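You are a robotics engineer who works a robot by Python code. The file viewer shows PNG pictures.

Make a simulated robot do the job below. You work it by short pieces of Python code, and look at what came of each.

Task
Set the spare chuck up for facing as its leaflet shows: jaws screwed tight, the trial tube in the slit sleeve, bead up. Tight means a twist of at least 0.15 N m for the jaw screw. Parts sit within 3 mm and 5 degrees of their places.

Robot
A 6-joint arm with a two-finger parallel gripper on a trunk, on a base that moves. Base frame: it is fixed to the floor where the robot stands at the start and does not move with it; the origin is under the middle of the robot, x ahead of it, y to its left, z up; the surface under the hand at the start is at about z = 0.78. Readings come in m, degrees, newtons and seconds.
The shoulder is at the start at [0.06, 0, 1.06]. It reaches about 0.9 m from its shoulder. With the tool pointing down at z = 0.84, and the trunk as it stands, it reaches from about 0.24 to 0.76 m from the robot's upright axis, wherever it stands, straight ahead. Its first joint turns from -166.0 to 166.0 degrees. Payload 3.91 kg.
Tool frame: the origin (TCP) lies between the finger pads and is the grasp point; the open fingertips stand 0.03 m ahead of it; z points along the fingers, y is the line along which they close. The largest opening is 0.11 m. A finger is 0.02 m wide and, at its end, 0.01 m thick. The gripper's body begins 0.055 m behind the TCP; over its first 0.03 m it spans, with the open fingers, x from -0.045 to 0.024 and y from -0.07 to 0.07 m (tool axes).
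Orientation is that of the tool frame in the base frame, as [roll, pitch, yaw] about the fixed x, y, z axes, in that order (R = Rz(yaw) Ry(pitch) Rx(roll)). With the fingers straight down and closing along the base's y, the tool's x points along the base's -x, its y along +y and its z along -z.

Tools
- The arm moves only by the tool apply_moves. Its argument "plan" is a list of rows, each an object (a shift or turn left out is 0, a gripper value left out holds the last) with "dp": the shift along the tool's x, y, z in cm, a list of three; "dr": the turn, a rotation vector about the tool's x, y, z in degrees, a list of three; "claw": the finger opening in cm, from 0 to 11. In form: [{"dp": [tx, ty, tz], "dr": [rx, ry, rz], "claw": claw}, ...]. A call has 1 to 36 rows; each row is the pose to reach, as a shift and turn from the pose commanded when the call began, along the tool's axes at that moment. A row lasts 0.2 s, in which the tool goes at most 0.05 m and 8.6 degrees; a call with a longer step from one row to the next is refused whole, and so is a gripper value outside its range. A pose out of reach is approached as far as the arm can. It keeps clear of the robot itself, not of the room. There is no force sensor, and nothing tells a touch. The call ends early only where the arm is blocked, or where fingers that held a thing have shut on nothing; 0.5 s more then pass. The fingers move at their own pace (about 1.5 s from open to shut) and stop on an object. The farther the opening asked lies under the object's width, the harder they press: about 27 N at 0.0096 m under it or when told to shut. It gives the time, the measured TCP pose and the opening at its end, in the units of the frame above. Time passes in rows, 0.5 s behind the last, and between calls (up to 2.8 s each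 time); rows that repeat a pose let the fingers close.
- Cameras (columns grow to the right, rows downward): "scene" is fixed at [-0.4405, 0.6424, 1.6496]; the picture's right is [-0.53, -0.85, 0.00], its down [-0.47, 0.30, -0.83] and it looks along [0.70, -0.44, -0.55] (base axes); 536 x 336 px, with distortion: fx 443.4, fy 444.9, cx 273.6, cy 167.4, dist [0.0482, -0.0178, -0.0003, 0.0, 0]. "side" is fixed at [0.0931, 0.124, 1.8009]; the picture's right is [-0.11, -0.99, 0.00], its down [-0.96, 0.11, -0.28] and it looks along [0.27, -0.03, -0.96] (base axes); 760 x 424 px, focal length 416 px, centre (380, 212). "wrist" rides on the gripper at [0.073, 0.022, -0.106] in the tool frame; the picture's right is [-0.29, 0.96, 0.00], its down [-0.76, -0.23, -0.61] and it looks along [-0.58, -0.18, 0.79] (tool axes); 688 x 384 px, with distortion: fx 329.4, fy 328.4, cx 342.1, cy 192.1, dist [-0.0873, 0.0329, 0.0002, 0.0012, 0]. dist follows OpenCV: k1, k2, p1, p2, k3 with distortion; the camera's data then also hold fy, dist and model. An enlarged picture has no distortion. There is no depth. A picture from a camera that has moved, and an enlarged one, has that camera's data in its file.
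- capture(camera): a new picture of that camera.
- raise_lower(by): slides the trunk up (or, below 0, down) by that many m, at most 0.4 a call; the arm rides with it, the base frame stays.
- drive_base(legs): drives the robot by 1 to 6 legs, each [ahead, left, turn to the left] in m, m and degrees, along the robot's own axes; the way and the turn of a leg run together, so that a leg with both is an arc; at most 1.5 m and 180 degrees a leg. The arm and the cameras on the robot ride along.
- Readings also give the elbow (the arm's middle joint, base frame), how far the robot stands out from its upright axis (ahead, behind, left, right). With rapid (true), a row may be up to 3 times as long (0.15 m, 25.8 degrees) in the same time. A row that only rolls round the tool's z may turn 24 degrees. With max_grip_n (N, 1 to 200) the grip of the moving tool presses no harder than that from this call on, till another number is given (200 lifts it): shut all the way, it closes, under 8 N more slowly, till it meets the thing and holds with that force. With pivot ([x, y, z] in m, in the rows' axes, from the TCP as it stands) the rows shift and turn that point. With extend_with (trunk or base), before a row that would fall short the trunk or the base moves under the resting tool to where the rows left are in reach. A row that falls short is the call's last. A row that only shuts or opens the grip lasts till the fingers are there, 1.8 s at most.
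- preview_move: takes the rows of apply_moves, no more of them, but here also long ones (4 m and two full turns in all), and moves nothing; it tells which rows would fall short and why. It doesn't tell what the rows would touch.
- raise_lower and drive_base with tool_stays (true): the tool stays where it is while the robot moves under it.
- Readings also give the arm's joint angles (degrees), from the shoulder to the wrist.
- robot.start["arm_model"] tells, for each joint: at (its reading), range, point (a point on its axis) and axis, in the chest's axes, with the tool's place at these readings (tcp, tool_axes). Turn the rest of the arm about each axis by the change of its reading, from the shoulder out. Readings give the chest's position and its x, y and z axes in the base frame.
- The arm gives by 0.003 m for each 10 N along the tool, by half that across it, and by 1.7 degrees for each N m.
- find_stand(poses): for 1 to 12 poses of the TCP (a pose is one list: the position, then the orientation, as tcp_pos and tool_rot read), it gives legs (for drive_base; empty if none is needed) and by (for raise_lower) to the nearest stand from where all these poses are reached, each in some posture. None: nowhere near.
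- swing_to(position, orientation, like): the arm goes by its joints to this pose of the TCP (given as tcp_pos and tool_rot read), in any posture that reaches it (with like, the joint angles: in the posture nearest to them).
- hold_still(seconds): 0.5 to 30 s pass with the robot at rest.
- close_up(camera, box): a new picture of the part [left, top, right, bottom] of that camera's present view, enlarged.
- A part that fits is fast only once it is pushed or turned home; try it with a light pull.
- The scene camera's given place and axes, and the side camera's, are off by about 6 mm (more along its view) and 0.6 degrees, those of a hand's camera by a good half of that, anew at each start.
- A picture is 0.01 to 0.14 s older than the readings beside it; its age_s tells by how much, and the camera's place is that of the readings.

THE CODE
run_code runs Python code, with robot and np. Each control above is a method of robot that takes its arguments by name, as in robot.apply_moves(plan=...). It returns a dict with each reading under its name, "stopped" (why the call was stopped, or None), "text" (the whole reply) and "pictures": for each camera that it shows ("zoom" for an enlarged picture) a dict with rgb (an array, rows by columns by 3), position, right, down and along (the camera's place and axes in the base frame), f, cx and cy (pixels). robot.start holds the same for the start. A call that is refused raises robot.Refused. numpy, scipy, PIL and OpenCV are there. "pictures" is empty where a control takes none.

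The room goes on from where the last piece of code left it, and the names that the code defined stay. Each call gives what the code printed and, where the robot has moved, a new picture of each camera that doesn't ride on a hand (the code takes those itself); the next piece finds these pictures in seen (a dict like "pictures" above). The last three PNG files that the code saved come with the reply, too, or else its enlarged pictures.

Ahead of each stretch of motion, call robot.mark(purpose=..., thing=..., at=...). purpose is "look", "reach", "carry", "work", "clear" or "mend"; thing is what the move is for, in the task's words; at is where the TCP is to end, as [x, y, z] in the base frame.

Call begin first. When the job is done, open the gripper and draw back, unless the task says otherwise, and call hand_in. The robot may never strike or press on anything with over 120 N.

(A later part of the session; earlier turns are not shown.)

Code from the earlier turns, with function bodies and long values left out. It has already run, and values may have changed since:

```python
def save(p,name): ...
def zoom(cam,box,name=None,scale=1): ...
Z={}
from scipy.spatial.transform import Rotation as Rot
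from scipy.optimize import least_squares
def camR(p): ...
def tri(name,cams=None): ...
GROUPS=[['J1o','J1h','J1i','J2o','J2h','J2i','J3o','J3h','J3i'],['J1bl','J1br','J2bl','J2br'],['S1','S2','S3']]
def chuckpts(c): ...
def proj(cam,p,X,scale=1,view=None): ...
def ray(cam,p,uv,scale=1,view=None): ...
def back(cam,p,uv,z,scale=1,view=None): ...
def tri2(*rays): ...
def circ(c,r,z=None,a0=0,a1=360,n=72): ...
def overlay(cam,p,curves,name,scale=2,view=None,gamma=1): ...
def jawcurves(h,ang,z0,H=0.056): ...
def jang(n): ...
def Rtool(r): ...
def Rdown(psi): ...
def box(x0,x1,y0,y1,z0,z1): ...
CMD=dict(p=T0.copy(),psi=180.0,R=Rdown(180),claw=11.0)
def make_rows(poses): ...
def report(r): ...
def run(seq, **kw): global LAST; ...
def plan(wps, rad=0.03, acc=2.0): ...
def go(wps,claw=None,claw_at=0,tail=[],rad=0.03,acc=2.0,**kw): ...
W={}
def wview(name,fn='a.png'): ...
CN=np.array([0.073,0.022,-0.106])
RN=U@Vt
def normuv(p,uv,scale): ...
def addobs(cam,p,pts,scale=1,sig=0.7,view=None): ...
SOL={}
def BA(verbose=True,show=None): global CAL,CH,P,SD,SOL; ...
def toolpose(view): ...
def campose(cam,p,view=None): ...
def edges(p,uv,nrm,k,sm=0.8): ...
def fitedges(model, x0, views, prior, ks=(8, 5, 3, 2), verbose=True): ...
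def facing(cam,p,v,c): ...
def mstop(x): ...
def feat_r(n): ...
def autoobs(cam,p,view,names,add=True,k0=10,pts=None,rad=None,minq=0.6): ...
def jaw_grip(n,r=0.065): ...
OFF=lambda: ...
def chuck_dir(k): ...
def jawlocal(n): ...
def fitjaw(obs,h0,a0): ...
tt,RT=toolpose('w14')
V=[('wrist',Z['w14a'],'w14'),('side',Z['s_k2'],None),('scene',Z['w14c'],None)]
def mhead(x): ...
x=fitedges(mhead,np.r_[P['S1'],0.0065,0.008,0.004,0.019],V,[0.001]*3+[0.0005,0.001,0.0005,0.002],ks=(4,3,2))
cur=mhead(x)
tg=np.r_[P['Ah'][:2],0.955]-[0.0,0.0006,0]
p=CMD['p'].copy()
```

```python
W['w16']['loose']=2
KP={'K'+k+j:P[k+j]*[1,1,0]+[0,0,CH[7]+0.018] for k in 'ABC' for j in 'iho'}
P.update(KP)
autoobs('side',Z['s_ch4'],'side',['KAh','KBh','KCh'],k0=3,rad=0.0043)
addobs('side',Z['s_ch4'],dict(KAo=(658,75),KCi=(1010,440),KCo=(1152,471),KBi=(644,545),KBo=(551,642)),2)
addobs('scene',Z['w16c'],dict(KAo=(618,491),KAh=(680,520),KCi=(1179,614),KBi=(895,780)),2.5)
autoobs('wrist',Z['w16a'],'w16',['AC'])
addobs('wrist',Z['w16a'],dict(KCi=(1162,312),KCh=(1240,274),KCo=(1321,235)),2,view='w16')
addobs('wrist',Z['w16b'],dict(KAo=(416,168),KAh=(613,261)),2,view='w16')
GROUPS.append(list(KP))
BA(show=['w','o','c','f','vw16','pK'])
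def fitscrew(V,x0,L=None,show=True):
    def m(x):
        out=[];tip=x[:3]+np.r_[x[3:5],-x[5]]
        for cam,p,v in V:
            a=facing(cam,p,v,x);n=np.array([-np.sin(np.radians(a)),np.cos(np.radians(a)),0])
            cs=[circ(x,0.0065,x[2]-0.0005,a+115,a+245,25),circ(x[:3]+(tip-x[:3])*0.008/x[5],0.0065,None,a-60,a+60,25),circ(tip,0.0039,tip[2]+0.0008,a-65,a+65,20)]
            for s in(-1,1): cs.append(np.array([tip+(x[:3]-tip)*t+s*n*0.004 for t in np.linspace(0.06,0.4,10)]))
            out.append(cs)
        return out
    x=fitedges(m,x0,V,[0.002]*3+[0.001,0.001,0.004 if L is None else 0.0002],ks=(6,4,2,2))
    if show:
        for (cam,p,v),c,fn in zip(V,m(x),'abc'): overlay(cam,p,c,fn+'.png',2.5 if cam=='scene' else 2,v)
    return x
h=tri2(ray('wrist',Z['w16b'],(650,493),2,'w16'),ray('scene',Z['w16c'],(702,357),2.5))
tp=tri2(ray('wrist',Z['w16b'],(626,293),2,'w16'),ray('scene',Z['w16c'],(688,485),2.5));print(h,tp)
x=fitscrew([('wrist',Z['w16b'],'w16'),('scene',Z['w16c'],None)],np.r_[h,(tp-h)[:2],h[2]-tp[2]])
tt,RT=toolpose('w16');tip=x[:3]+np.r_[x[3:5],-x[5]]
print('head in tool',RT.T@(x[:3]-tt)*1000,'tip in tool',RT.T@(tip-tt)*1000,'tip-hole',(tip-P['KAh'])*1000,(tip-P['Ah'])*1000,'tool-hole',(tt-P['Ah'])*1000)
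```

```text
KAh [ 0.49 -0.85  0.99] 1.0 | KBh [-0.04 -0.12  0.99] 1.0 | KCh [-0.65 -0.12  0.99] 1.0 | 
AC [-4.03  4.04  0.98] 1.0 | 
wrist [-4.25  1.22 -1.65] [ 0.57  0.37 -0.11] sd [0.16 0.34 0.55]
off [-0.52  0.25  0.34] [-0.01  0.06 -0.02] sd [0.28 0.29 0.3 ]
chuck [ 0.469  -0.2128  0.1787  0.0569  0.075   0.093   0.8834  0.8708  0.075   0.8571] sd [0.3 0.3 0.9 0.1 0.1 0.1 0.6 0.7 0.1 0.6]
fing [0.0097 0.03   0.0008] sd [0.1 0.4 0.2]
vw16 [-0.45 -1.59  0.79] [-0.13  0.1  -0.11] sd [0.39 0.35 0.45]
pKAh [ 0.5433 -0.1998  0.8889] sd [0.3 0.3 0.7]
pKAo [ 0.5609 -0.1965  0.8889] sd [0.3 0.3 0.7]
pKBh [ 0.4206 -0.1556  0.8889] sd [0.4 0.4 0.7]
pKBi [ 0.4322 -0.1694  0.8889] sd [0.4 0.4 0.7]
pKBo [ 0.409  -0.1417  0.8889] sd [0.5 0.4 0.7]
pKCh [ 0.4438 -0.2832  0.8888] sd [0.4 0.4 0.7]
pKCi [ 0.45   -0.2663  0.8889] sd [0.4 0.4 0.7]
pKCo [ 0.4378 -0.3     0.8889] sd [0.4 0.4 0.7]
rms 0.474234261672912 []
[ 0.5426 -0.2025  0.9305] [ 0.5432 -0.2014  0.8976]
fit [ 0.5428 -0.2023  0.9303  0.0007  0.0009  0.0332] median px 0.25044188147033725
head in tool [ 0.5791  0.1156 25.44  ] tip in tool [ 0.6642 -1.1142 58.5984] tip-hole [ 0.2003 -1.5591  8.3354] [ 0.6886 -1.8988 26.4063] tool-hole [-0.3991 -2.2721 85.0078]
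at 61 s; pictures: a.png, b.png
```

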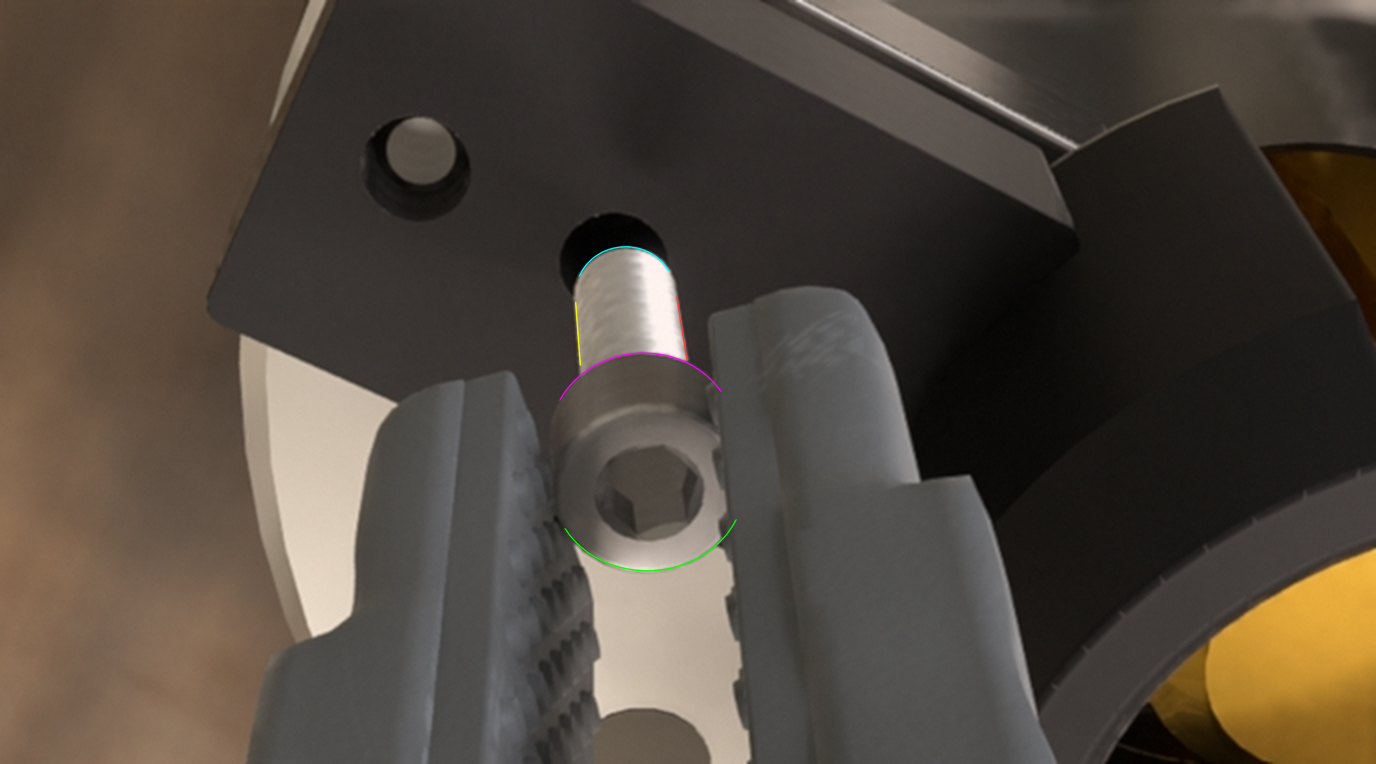

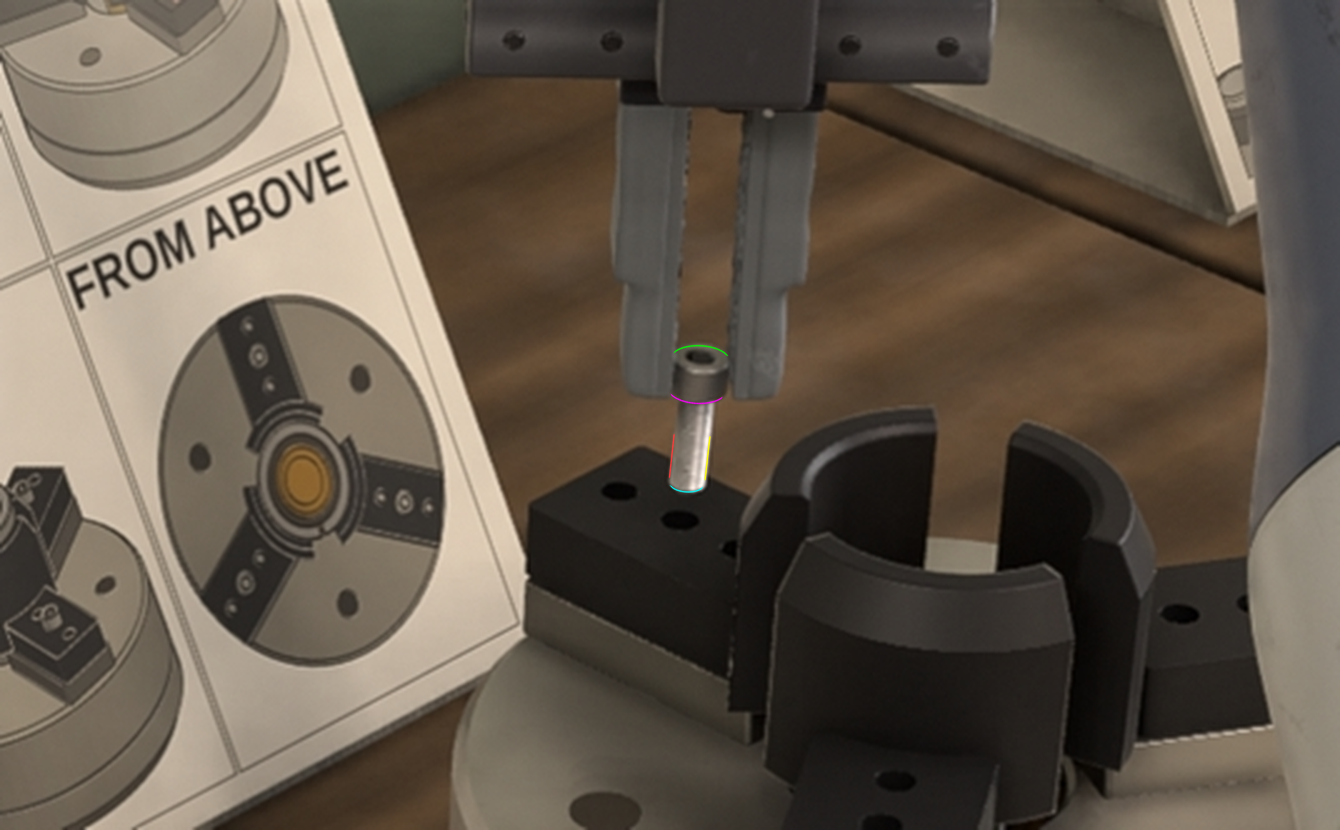

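```python
def localize(view,pics,extra=[],verbose=True):
    # tool pose from wrist (and fixed) point observations, all else held fixed
    w=W[view];Rc=w.get('Rc',Rdown(w['psi']));dr=Rot.from_matrix(w['R']@Rc.T).as_rotvec()
    dr2=Rot.from_matrix(camR(w['p'])@RN.T@Rot.from_rotvec(-SOL['nom'][3:]).as_matrix()@Rc.T).as_rotvec()
    sx,a,b,sz=SOL['scr'];TP=dict(T1=[sx,-a,sz],T2=[sx,-b,sz],T3=[sx,b,sz],T4=[sx,a,sz],U1=[-sx,-a,sz],U2=[-sx,-b,sz],U3=[-sx,b,sz],U4=[-sx,a,sz])
    def res(x):
        SOL['v'+view]=x;t,R=toolpose(view);r=[]
        for cam,p,sc,pts in pics:
            for n,uv in pts.items():
                X=t+R@np.array(TP[n]) if n in TP else P[n]
                r.append((proj(cam,p,X,sc,view)[0]-uv)/sc/0.5)
        return np.concatenate(r+[(t-w['tcp'])/0.0008,(t+R@CN-w['p']['position'])/0.0008,(x[3:]-(dr+dr2)/2)/np.radians(0.08)])
    s=least_squares(res,np.r_[w['tcp']-w['cmd'],dr],x_scale=0.001,loss='soft_l1',f_scale=2);SOL['v'+view]=s.x
    if verbose: print(view,'true-cmd mm',(s.x[:3]*1000).round(2),np.degrees(s.x[3:]).round(2),'maxres',np.abs(s.fun[:-9]).max().round(1) if len(s.fun)>9 else None)
    return toolpose(view)
def quickloc(view,names,fn='a.png'):
    wview(view,None);p=Z[view+'a']=zoom('wrist',[60,0,620,300],fn,2)
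    localize(view,[],verbose=False);o={}
    o.update(autoobs('wrist',p,view,[n for n in names if n[0]!='K'],add=False,k0=6,minq=0.7))
    o.update(autoobs('wrist',p,view,[n for n in names if n[0]=='K'],add=False,k0=6,rad=0.0043,minq=0.7))
    return localize(view,[('wrist',p,1,o)])
p=CMD['p']+[-0.0002,0.0016,0]
r=go([(p-[0,0,0.004],324,0.004),(p-[0,0,0.011],324,0.003)],rad=0.001,acc=1)
tt,RT=quickloc('w17',['AC','KCh','KCo','KCi','KAo']);print((tt-P['Ah'])*1000)
Z['w17b']=zoom('wrist',[270,80,440,190],'b.png',2)
Z['w17c']=zoom('scene',[280,108,369,164],'c.png',2.5)
```

```text
t 62.3 cmd [ 0.5427 -0.1986  0.944 ] 324.0 | read-cmd mm [ 0.2 -0.5  1.9] deg [-0.3  0.1 -0.1] gap 0.0122 J [22.3, 45.4, 0.0, 72.8, -0.3, 61.7, -166.1] chest z 1.0599 stopped None
cam in tool [ 0.0717  0.0224 -0.1054] [-0.2898  0.9571 -0.0008 -0.7602 -0.2308 -0.6073 -0.5814 -0.1754  0.7945]
AC [-0.01 -0.98  1.  ] 1.0 | 
KCh [ 0.13 -0.67  0.98] 1.0 | KCo [ 0.41 -1.18  0.97] 0.56 | KCi [ 0.06 -0.73  0.97] 0.98 | KAo [-0.01 -1.18  1.  ] 0.98 | 
w17 true-cmd mm [-0.68 -0.05  1.72] [-0.3   0.11 -0.08] maxres 0.5
[-0.8292  0.8674 74.943 ]
at 62 s; pictures: scene, side, a.png, b.png, c.png
```

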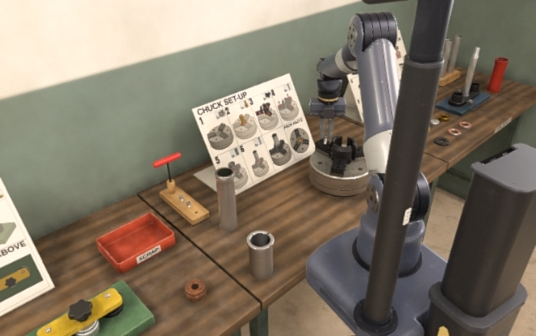

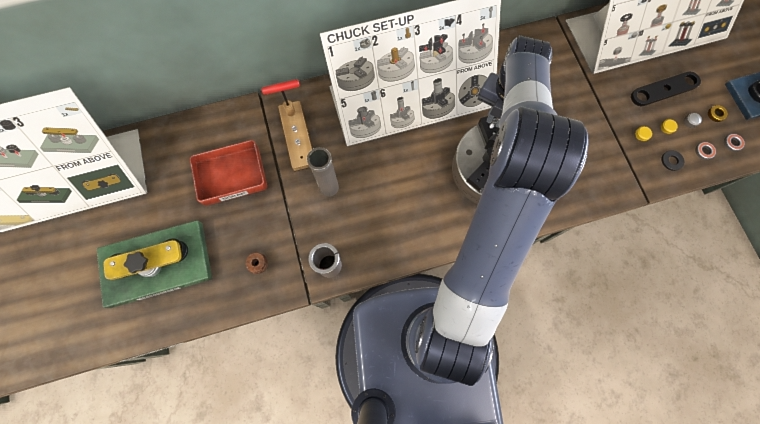

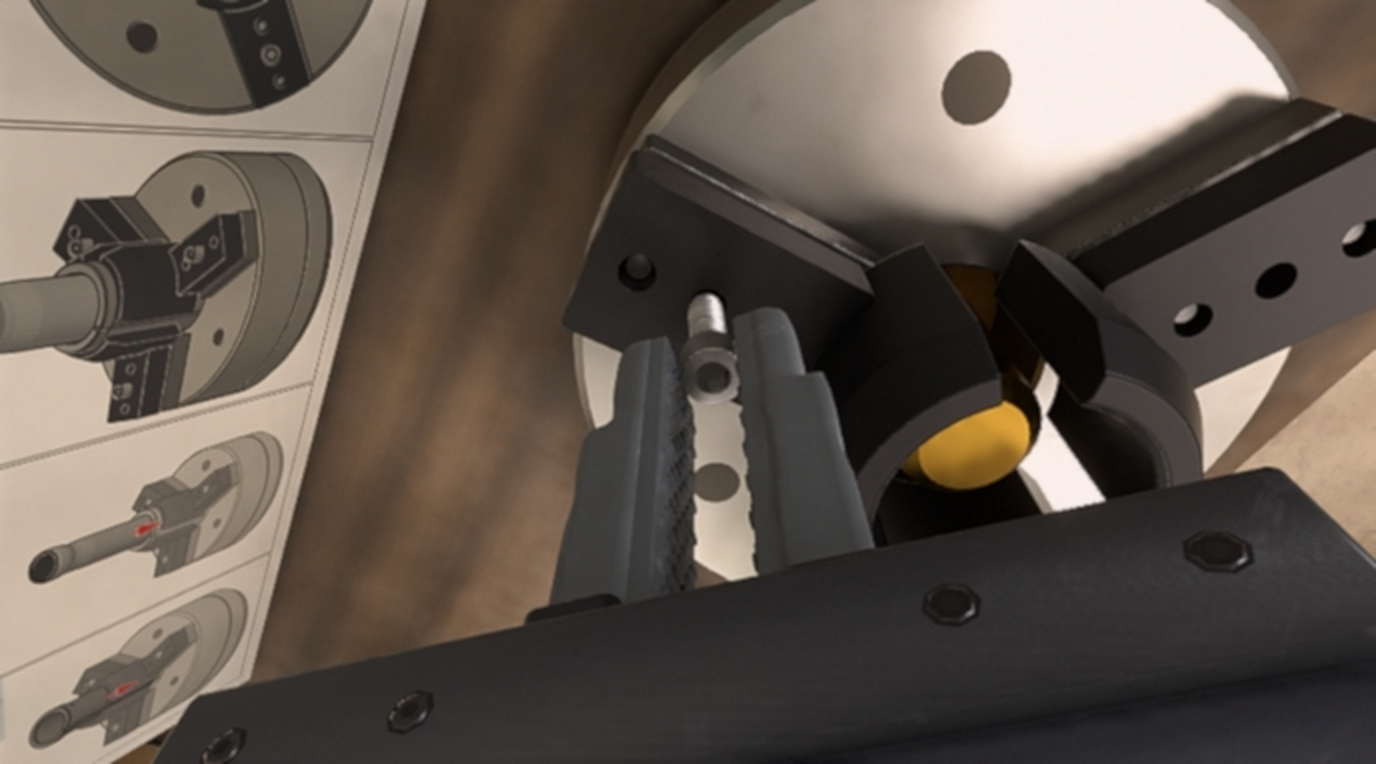

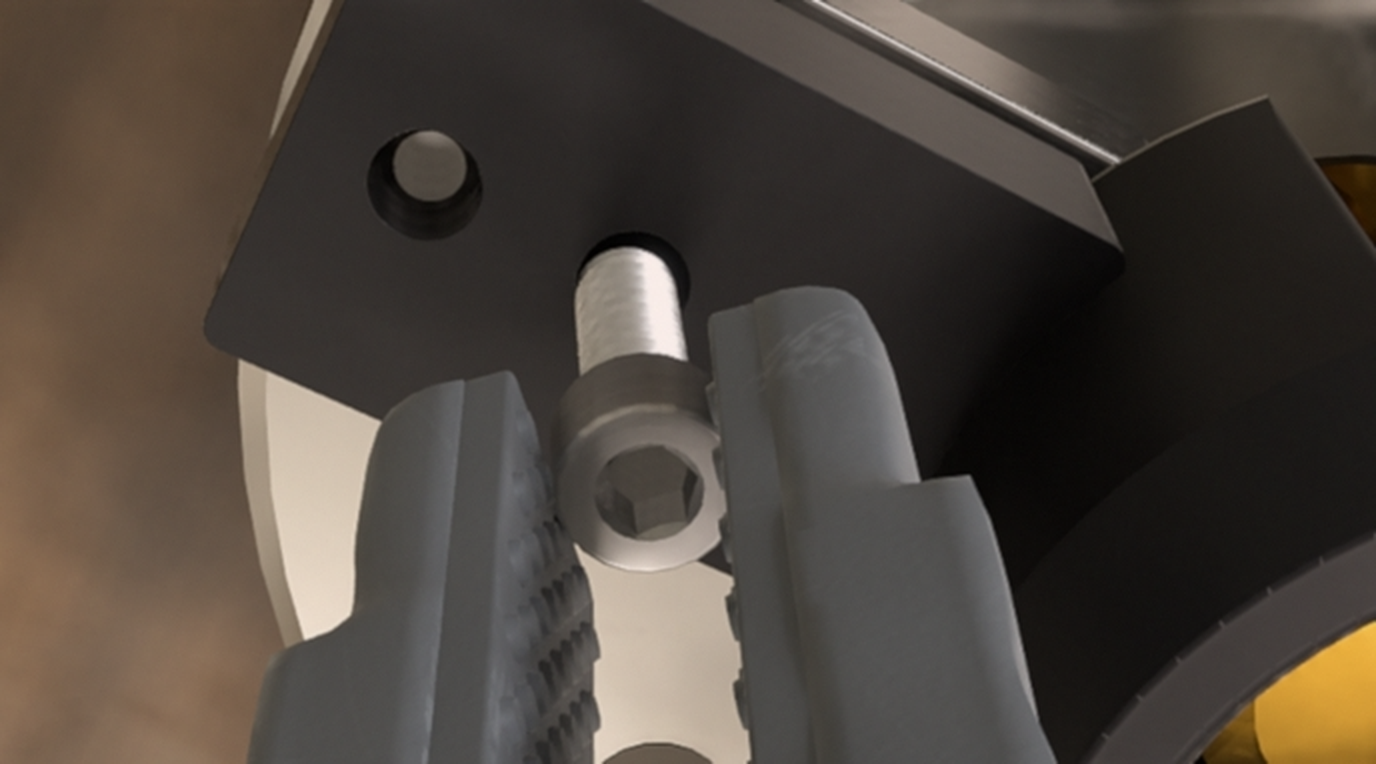

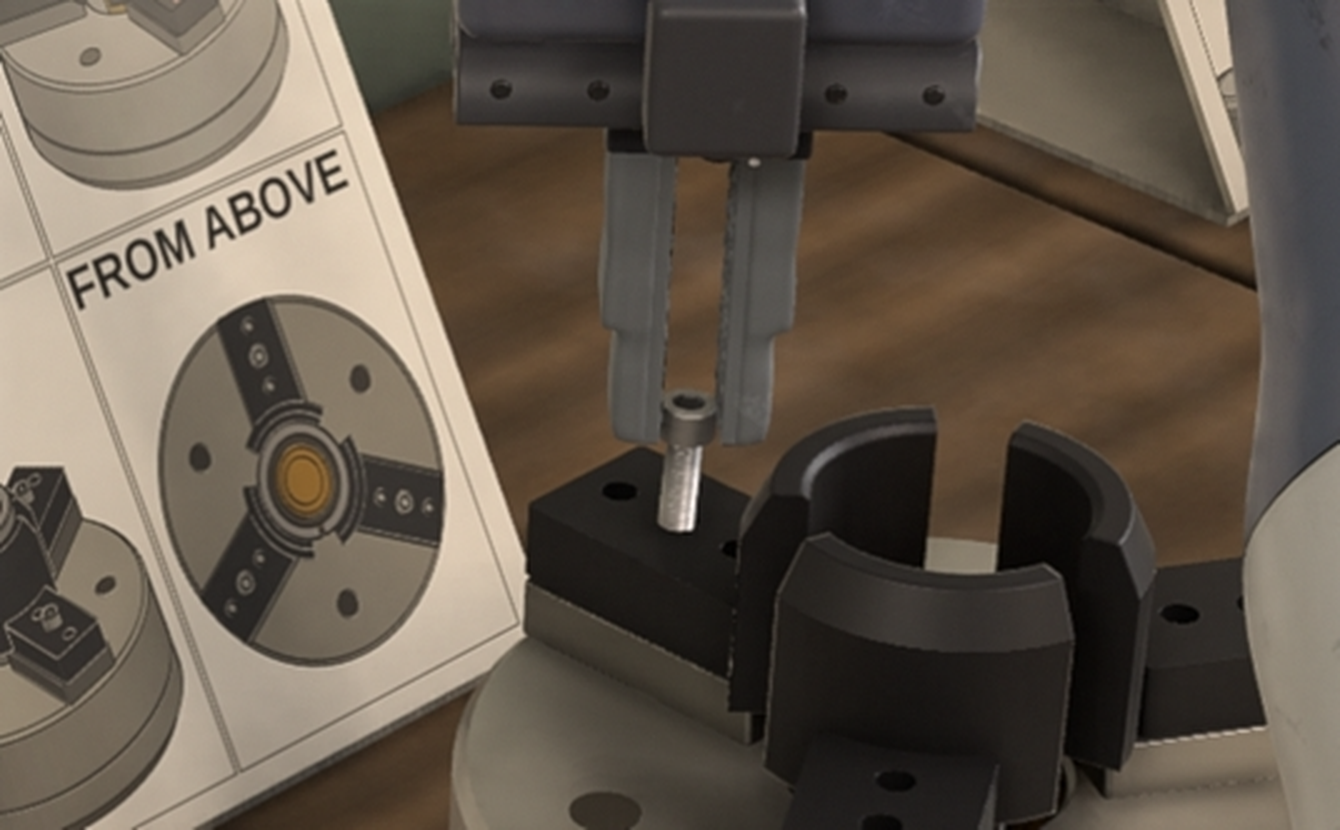

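```python
p=CMD['p']+[0.0005,-0.0013,0]
r=run([[p,324,None]]+[[p-[0,0,z],324,None] for z in(0.002,0.005,0.009,0.013,0.0155,0.017)])
tt,RT=quickloc('w18',['AC','KCh','KCi','KAo']);print((tt-P['Ah'])*1000)
Z['w18b']=zoom('wrist',[270,80,440,190],'b.png',2)
Z['w18c']=zoom('scene',[280,108,369,164],'c.png',2.5)
```

```text
t 63.9 cmd [ 0.5432 -0.1999  0.927 ] 324 | read-cmd mm [-0.7  0.2  1.7] deg [-0.08  0.06 -0.1 ] gap 0.0121 J [22.5, 47.1, 0.0, 73.1, -0.1, 59.8, -166.3] chest z 1.06 stopped None
cam in tool [ 0.072   0.0211 -0.1067] [-0.2894  0.9572 -0.0008 -0.7603 -0.2304 -0.6073 -0.5815 -0.1751  0.7945]
AC [ 0.01 -0.01  1.  ] 1.0 | 
KCh [-0.08  0.04  0.98] 1.0 | KCi [-0.05  0.04  0.97] 0.98 | KAo [ 0.25 -0.21  1.01] 0.98 | 
w18 true-cmd mm [-0.77  0.84  2.13] [-0.11  0.07 -0.06] maxres 0.2
[-0.414   0.4568 58.3493]
at 64 s; pictures: scene, side, a.png, b.png, c.png
```

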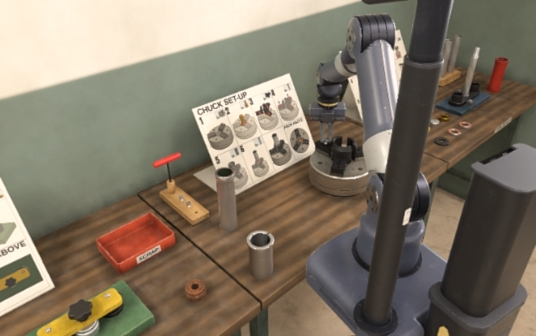

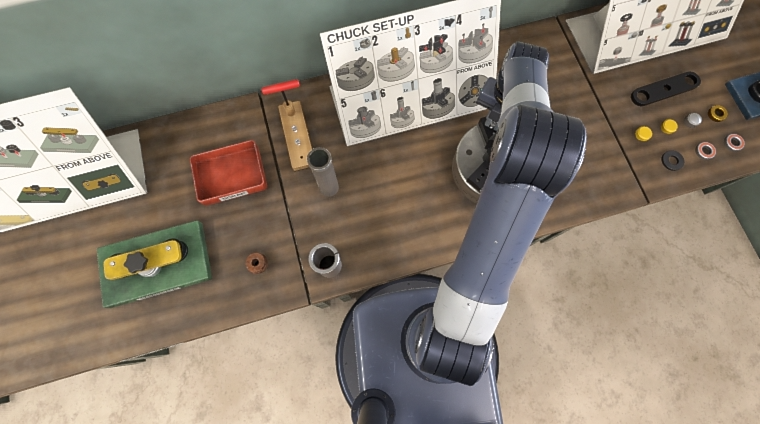

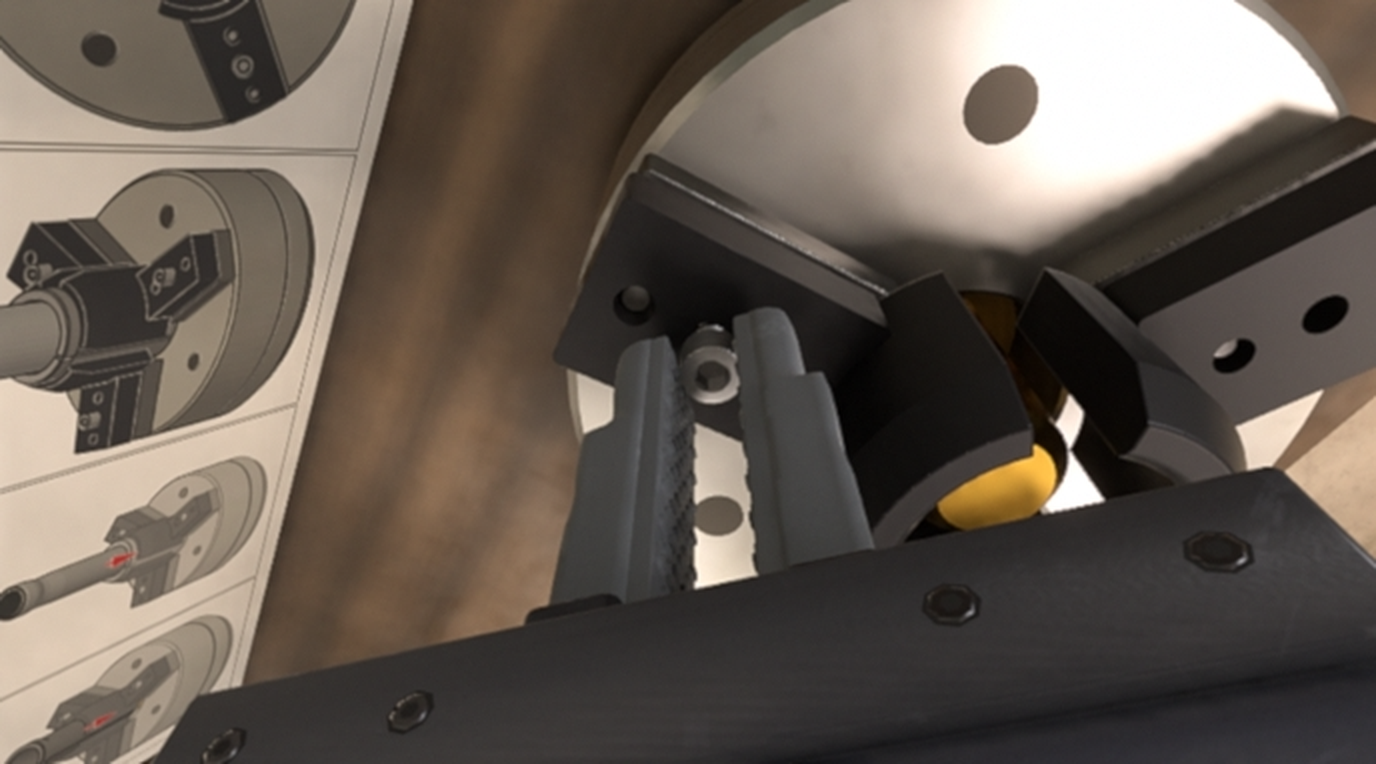

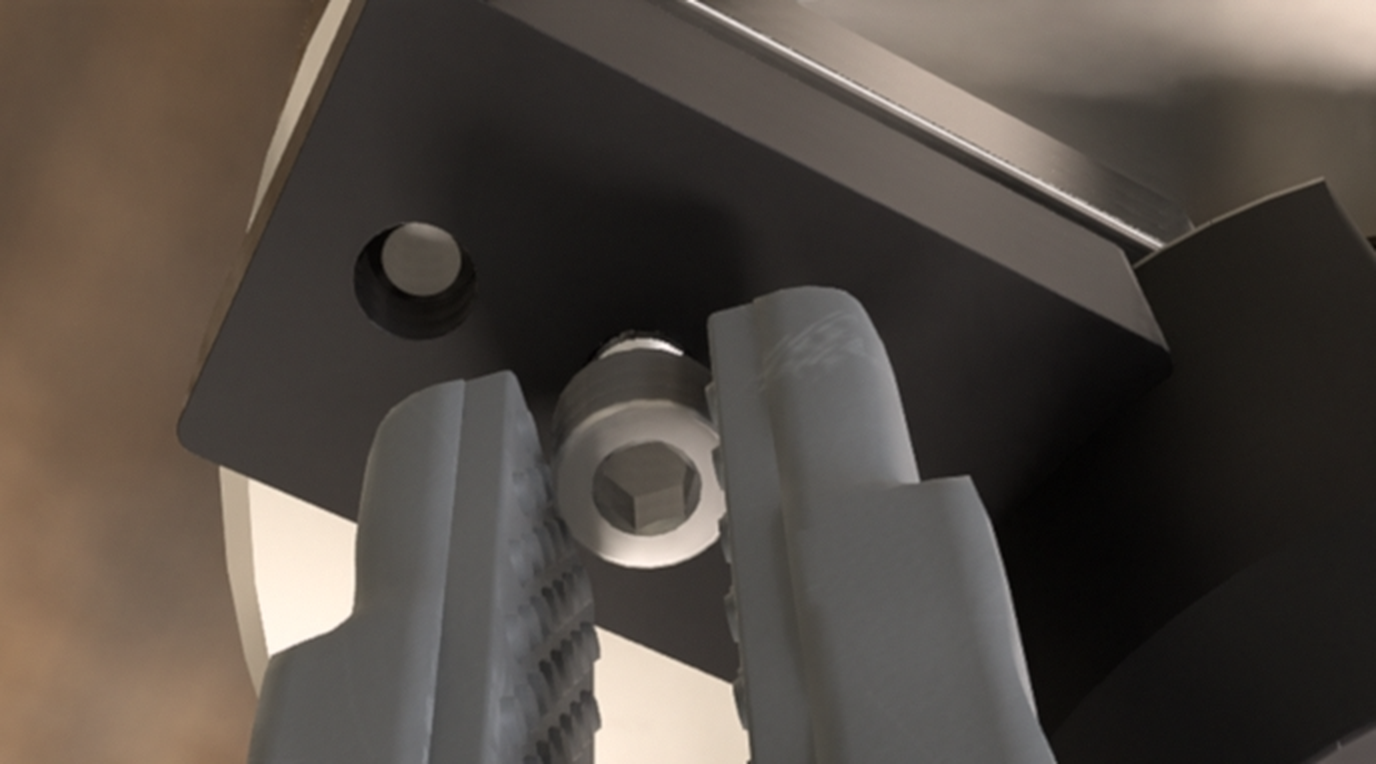

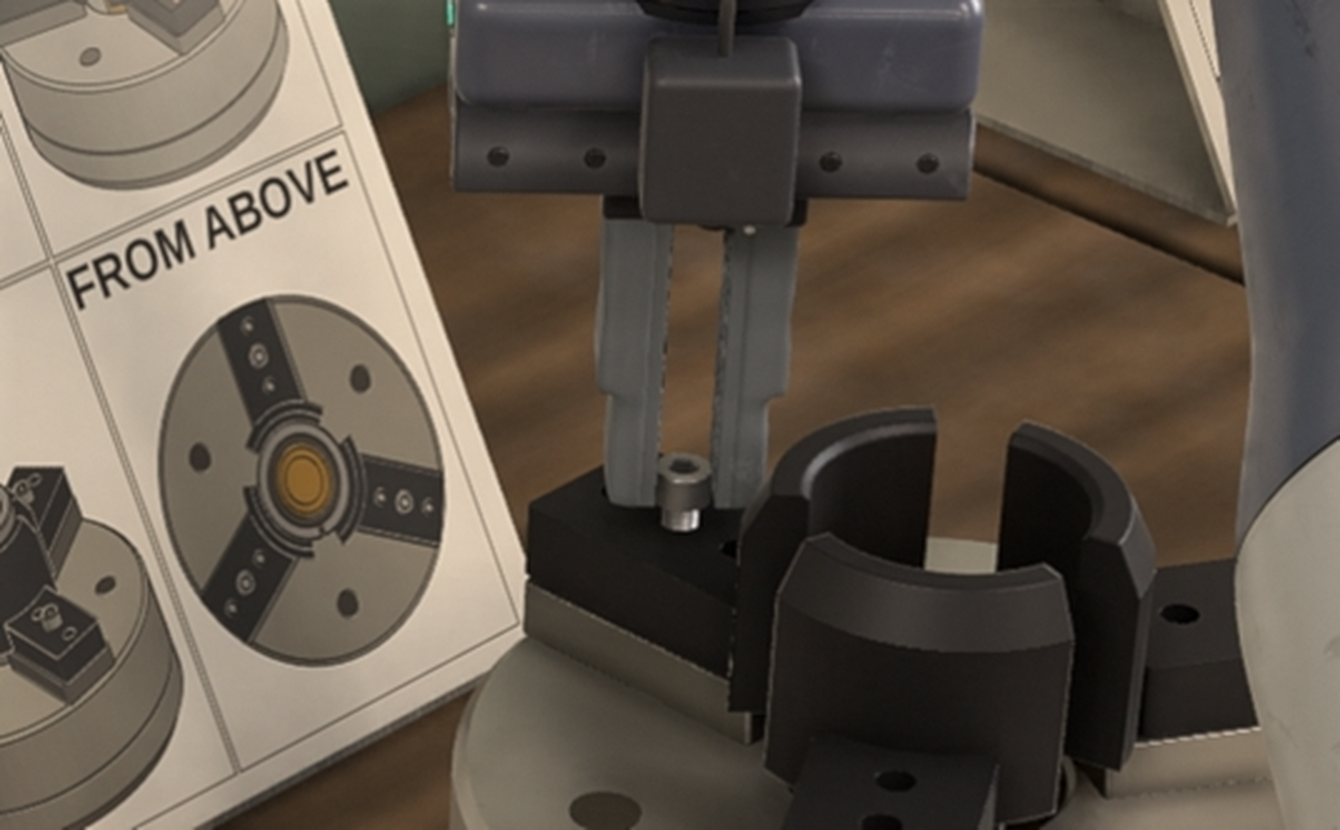

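```python
def roll(p0,psi0,psi1,dz=0.0,step=23.9):
    n=int(np.ceil(abs(psi1-psi0)/step));return [[np.array(p0)+[0,0,dz*(i+1)/n],psi0+(psi1-psi0)*(i+1)/n,None] for i in range(n)]
def headz(k,pics,z0):
    V=pics
    def m(x):
        out=[]
        for cam,p,v in V:
            a=facing(cam,p,v,x);out.append([circ(x,0.0065,x[2]-0.0005,a+115,a+245,25),circ(x,0.0065,x[2]-0.008,a-60,a+60,25)])
        return out
    x=fitedges(m,np.r_[P[k+'h'][:2],z0],V,[0.0003,0.0003,0.003],ks=(5,3,2),verbose=False)
    print('head',k,'offset',((x-P[k+'h'])[:2]*1000).round(2),'gap under head mm',round((x[2]-0.008-0.8888)*1000,2));return x
headz('A',[('wrist',Z['w18b'],'w18'),('scene',Z['w18c'],None)],0.9037)
robot.mark(purpose='work',thing='first jaw screw',at=(CMD['p']-[0,0,0.0015]).tolist())
p=CMD['p']+[0.0002,-0.0002,-0.0005]
try:
    r=run([[p,324,None]]+roll(p,324,-10,-0.0012))
except robot.Refused as e:
    print('refused',e)
    p=p-[0,0,0.0007]
    r=run([[p,324,None]]+roll(p,324,-10))
tt,RT=quickloc('w19',['AC','KCh','KCi','KAo','AB']);print((tt-P['Ah'])*1000)
Z['w19b']=zoom('wrist',[270,80,440,190],'b.png',2)
Z['w19c']=zoom('scene',[280,108,369,164],'c.png',2.5)
headz('A',[('wrist',Z['w19b'],'w19'),('scene',Z['w19c'],None)],0.9025);
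```

```text
head A offset [0.07 0.07] gap under head mm 6.31
t 67.4 cmd [ 0.5434 -0.2001  0.9253] -10.0 | read-cmd mm [-2.9  1.1  3.5] deg [0.03 0.2  0.1 ] gap 0.0121 J [22.5, 47.3, 0.0, 73.0, 0.0, 59.9, 167.4] chest z 1.0599 stopped None
cam in tool [ 0.074   0.0226 -0.1046] [-0.2914  0.9566 -0.0001 -0.7591 -0.2313 -0.6085 -0.5821 -0.1773  0.7936]
AC [0.64 4.13 0.99] 1.0 | AB [-2.19 -4.06  1.02] 0.44 | 
KCh [9.14 4.38 0.98] 0.25 | KCi [-5.7  -3.2   1.45] 0.33 | KAo [1.96 3.13 0.98] 0.9 | 
w19 true-cmd mm [-0.97  0.68  2.6 ] [0.06 0.19 0.11] maxres 1.8
[-0.4181  0.0973 57.1223]
head A offset [-0.19  0.29] gap under head mm 4.45
at 67 s; pictures: scene, side, a.png, b.png, c.png
```

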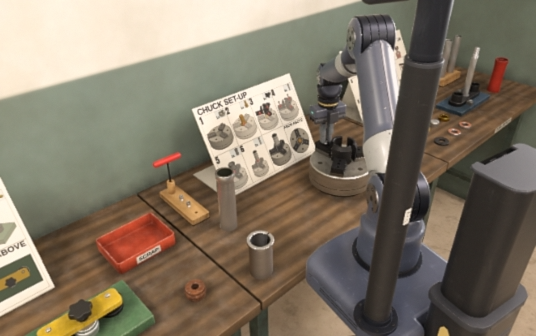

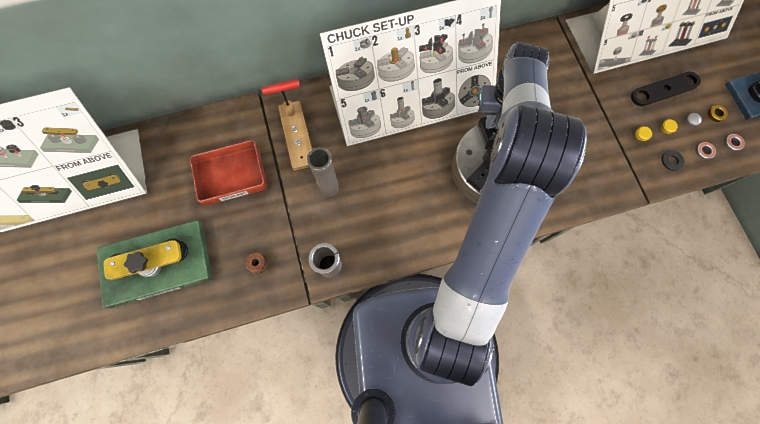

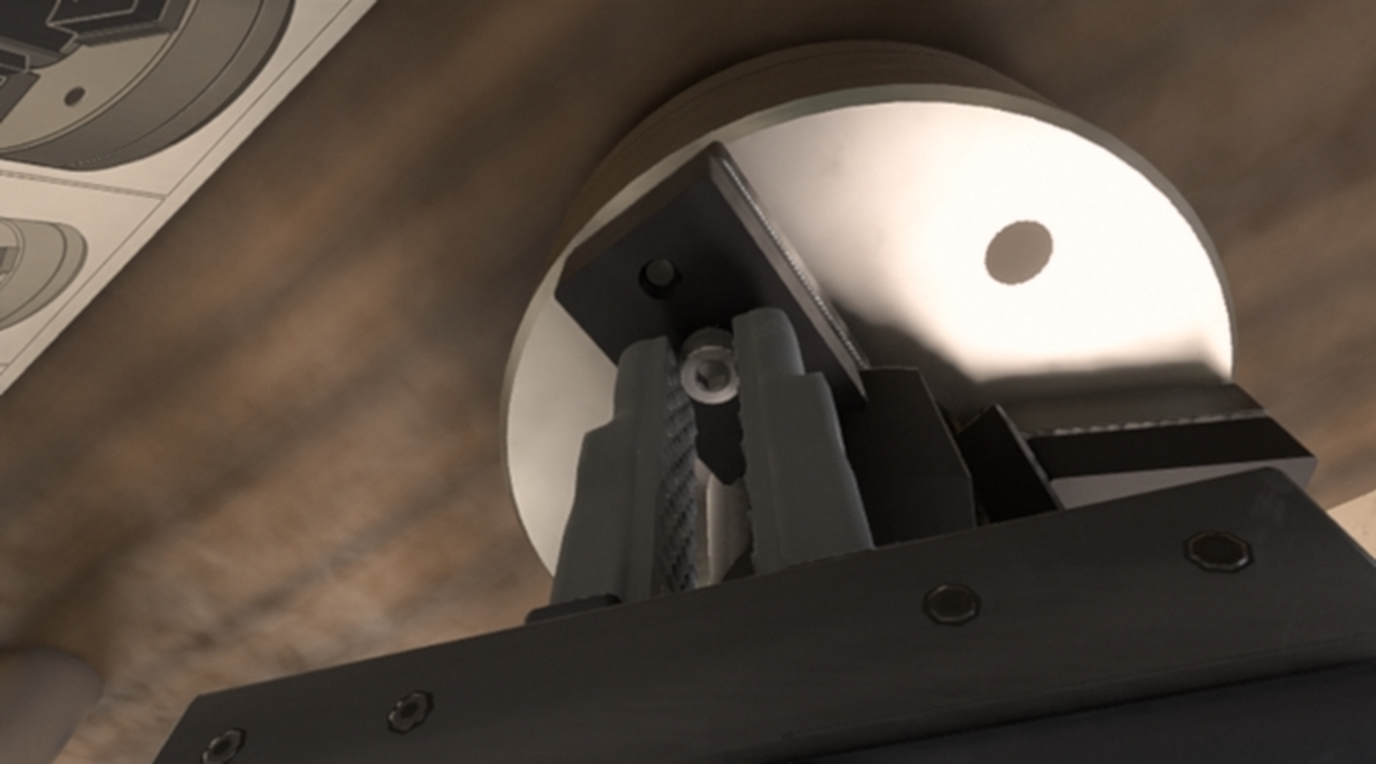

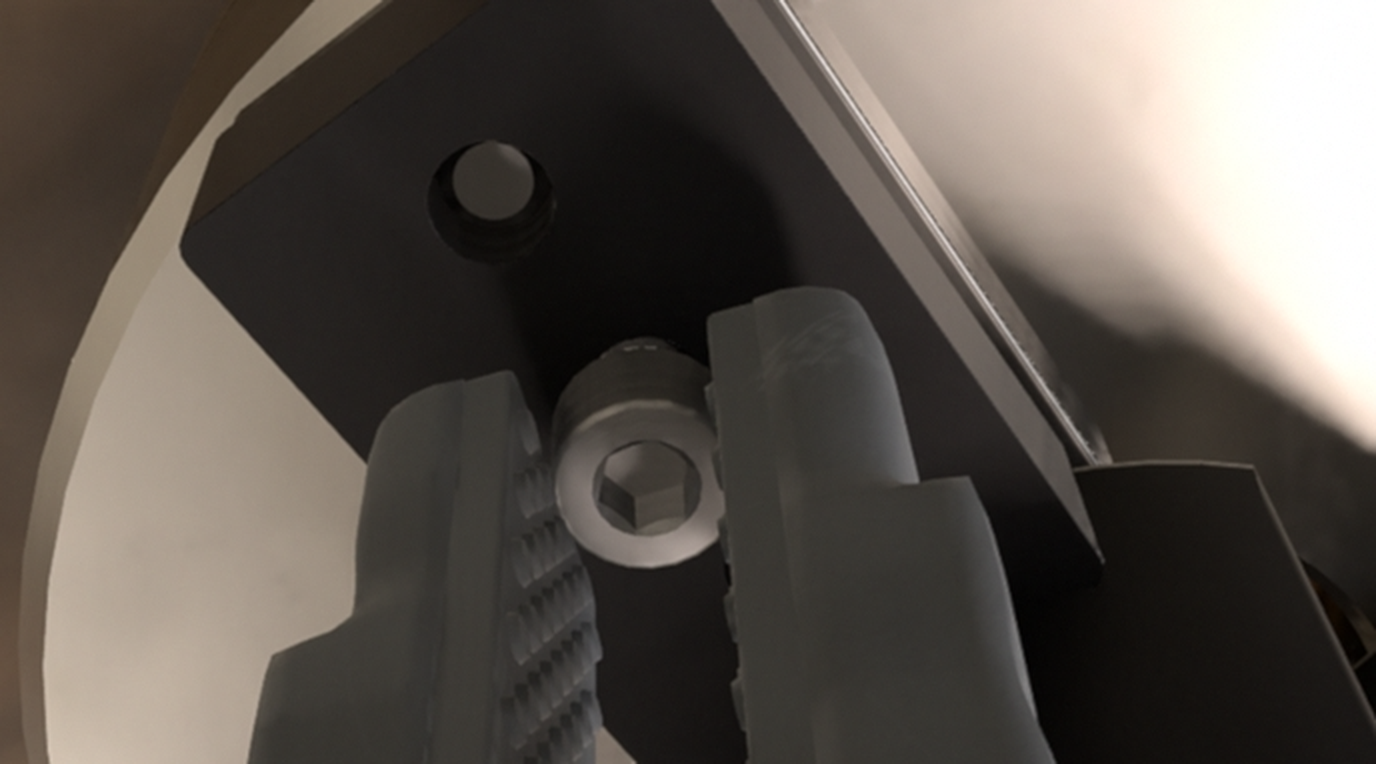

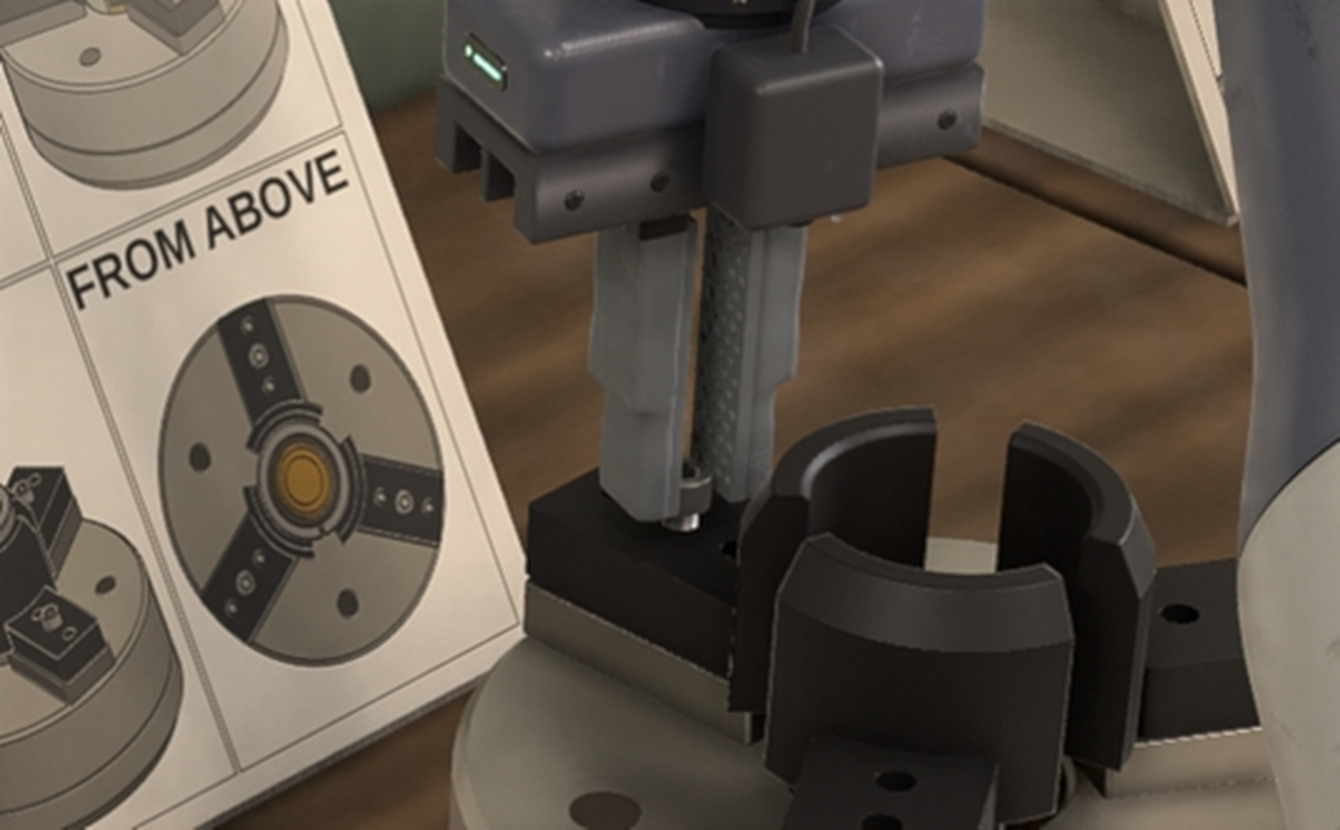

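```python
def finger_stroke(hi,lo,dxy=(0,0),dz0=0.0):
    p=CMD['p'].copy();psi=CMD['psi'];q=p+[dxy[0],dxy[1],dz0]
    back_=roll(p,psi,hi)
    for i,s in enumerate(back_): s[0]=p+(q-p)*(i+1)/len(back_)
    return run([[p,psi,1.8]]+back_+[[q,hi,None],[q,hi,0.0]]+roll(q,hi,lo,-0.00125*(hi-lo)/360))
r=finger_stroke(324,-10)
tt,RT=quickloc('w20',['AC','KAo']);print((tt-P['Ah'])*1000)
Z['w20b']=zoom('wrist',[270,80,440,190],'b.png',2)
Z['w20c']=zoom('scene',[280,108,369,164],'c.png',2.5)
headz('A',[('wrist',Z['w20b'],'w20'),('scene',Z['w20c'],None)],0.901);
```

```text
t 74.8 cmd [ 0.5434 -0.2001  0.9241] -10.0 | read-cmd mm [-0.6  1.5  1.1] deg [ 0.33  0.14 -0.2 ] gap 0.0115 J [22.6, 47.6, 0.0, 73.0, 0.3, 59.6, 167.5] chest z 1.0599 stopped None
cam in tool [ 0.0722  0.0218 -0.1056] [-0.2895  0.9572  0.0015 -0.76   -0.2289 -0.6083 -0.5819 -0.1773  0.7937]
AC [-2.4   1.62  0.99] 1.0 | 
KAo [-2.29  0.44  0.97] 0.75 | 
w20 true-cmd mm [-0.99  0.69  0.94] [ 0.36  0.13 -0.13] maxres 1.3
[-0.4364  0.1093 54.3057]
head A offset [-0.62  0.53] gap under head mm 2.6
at 75 s; pictures: scene, side, a.png, b.png, c.png
```

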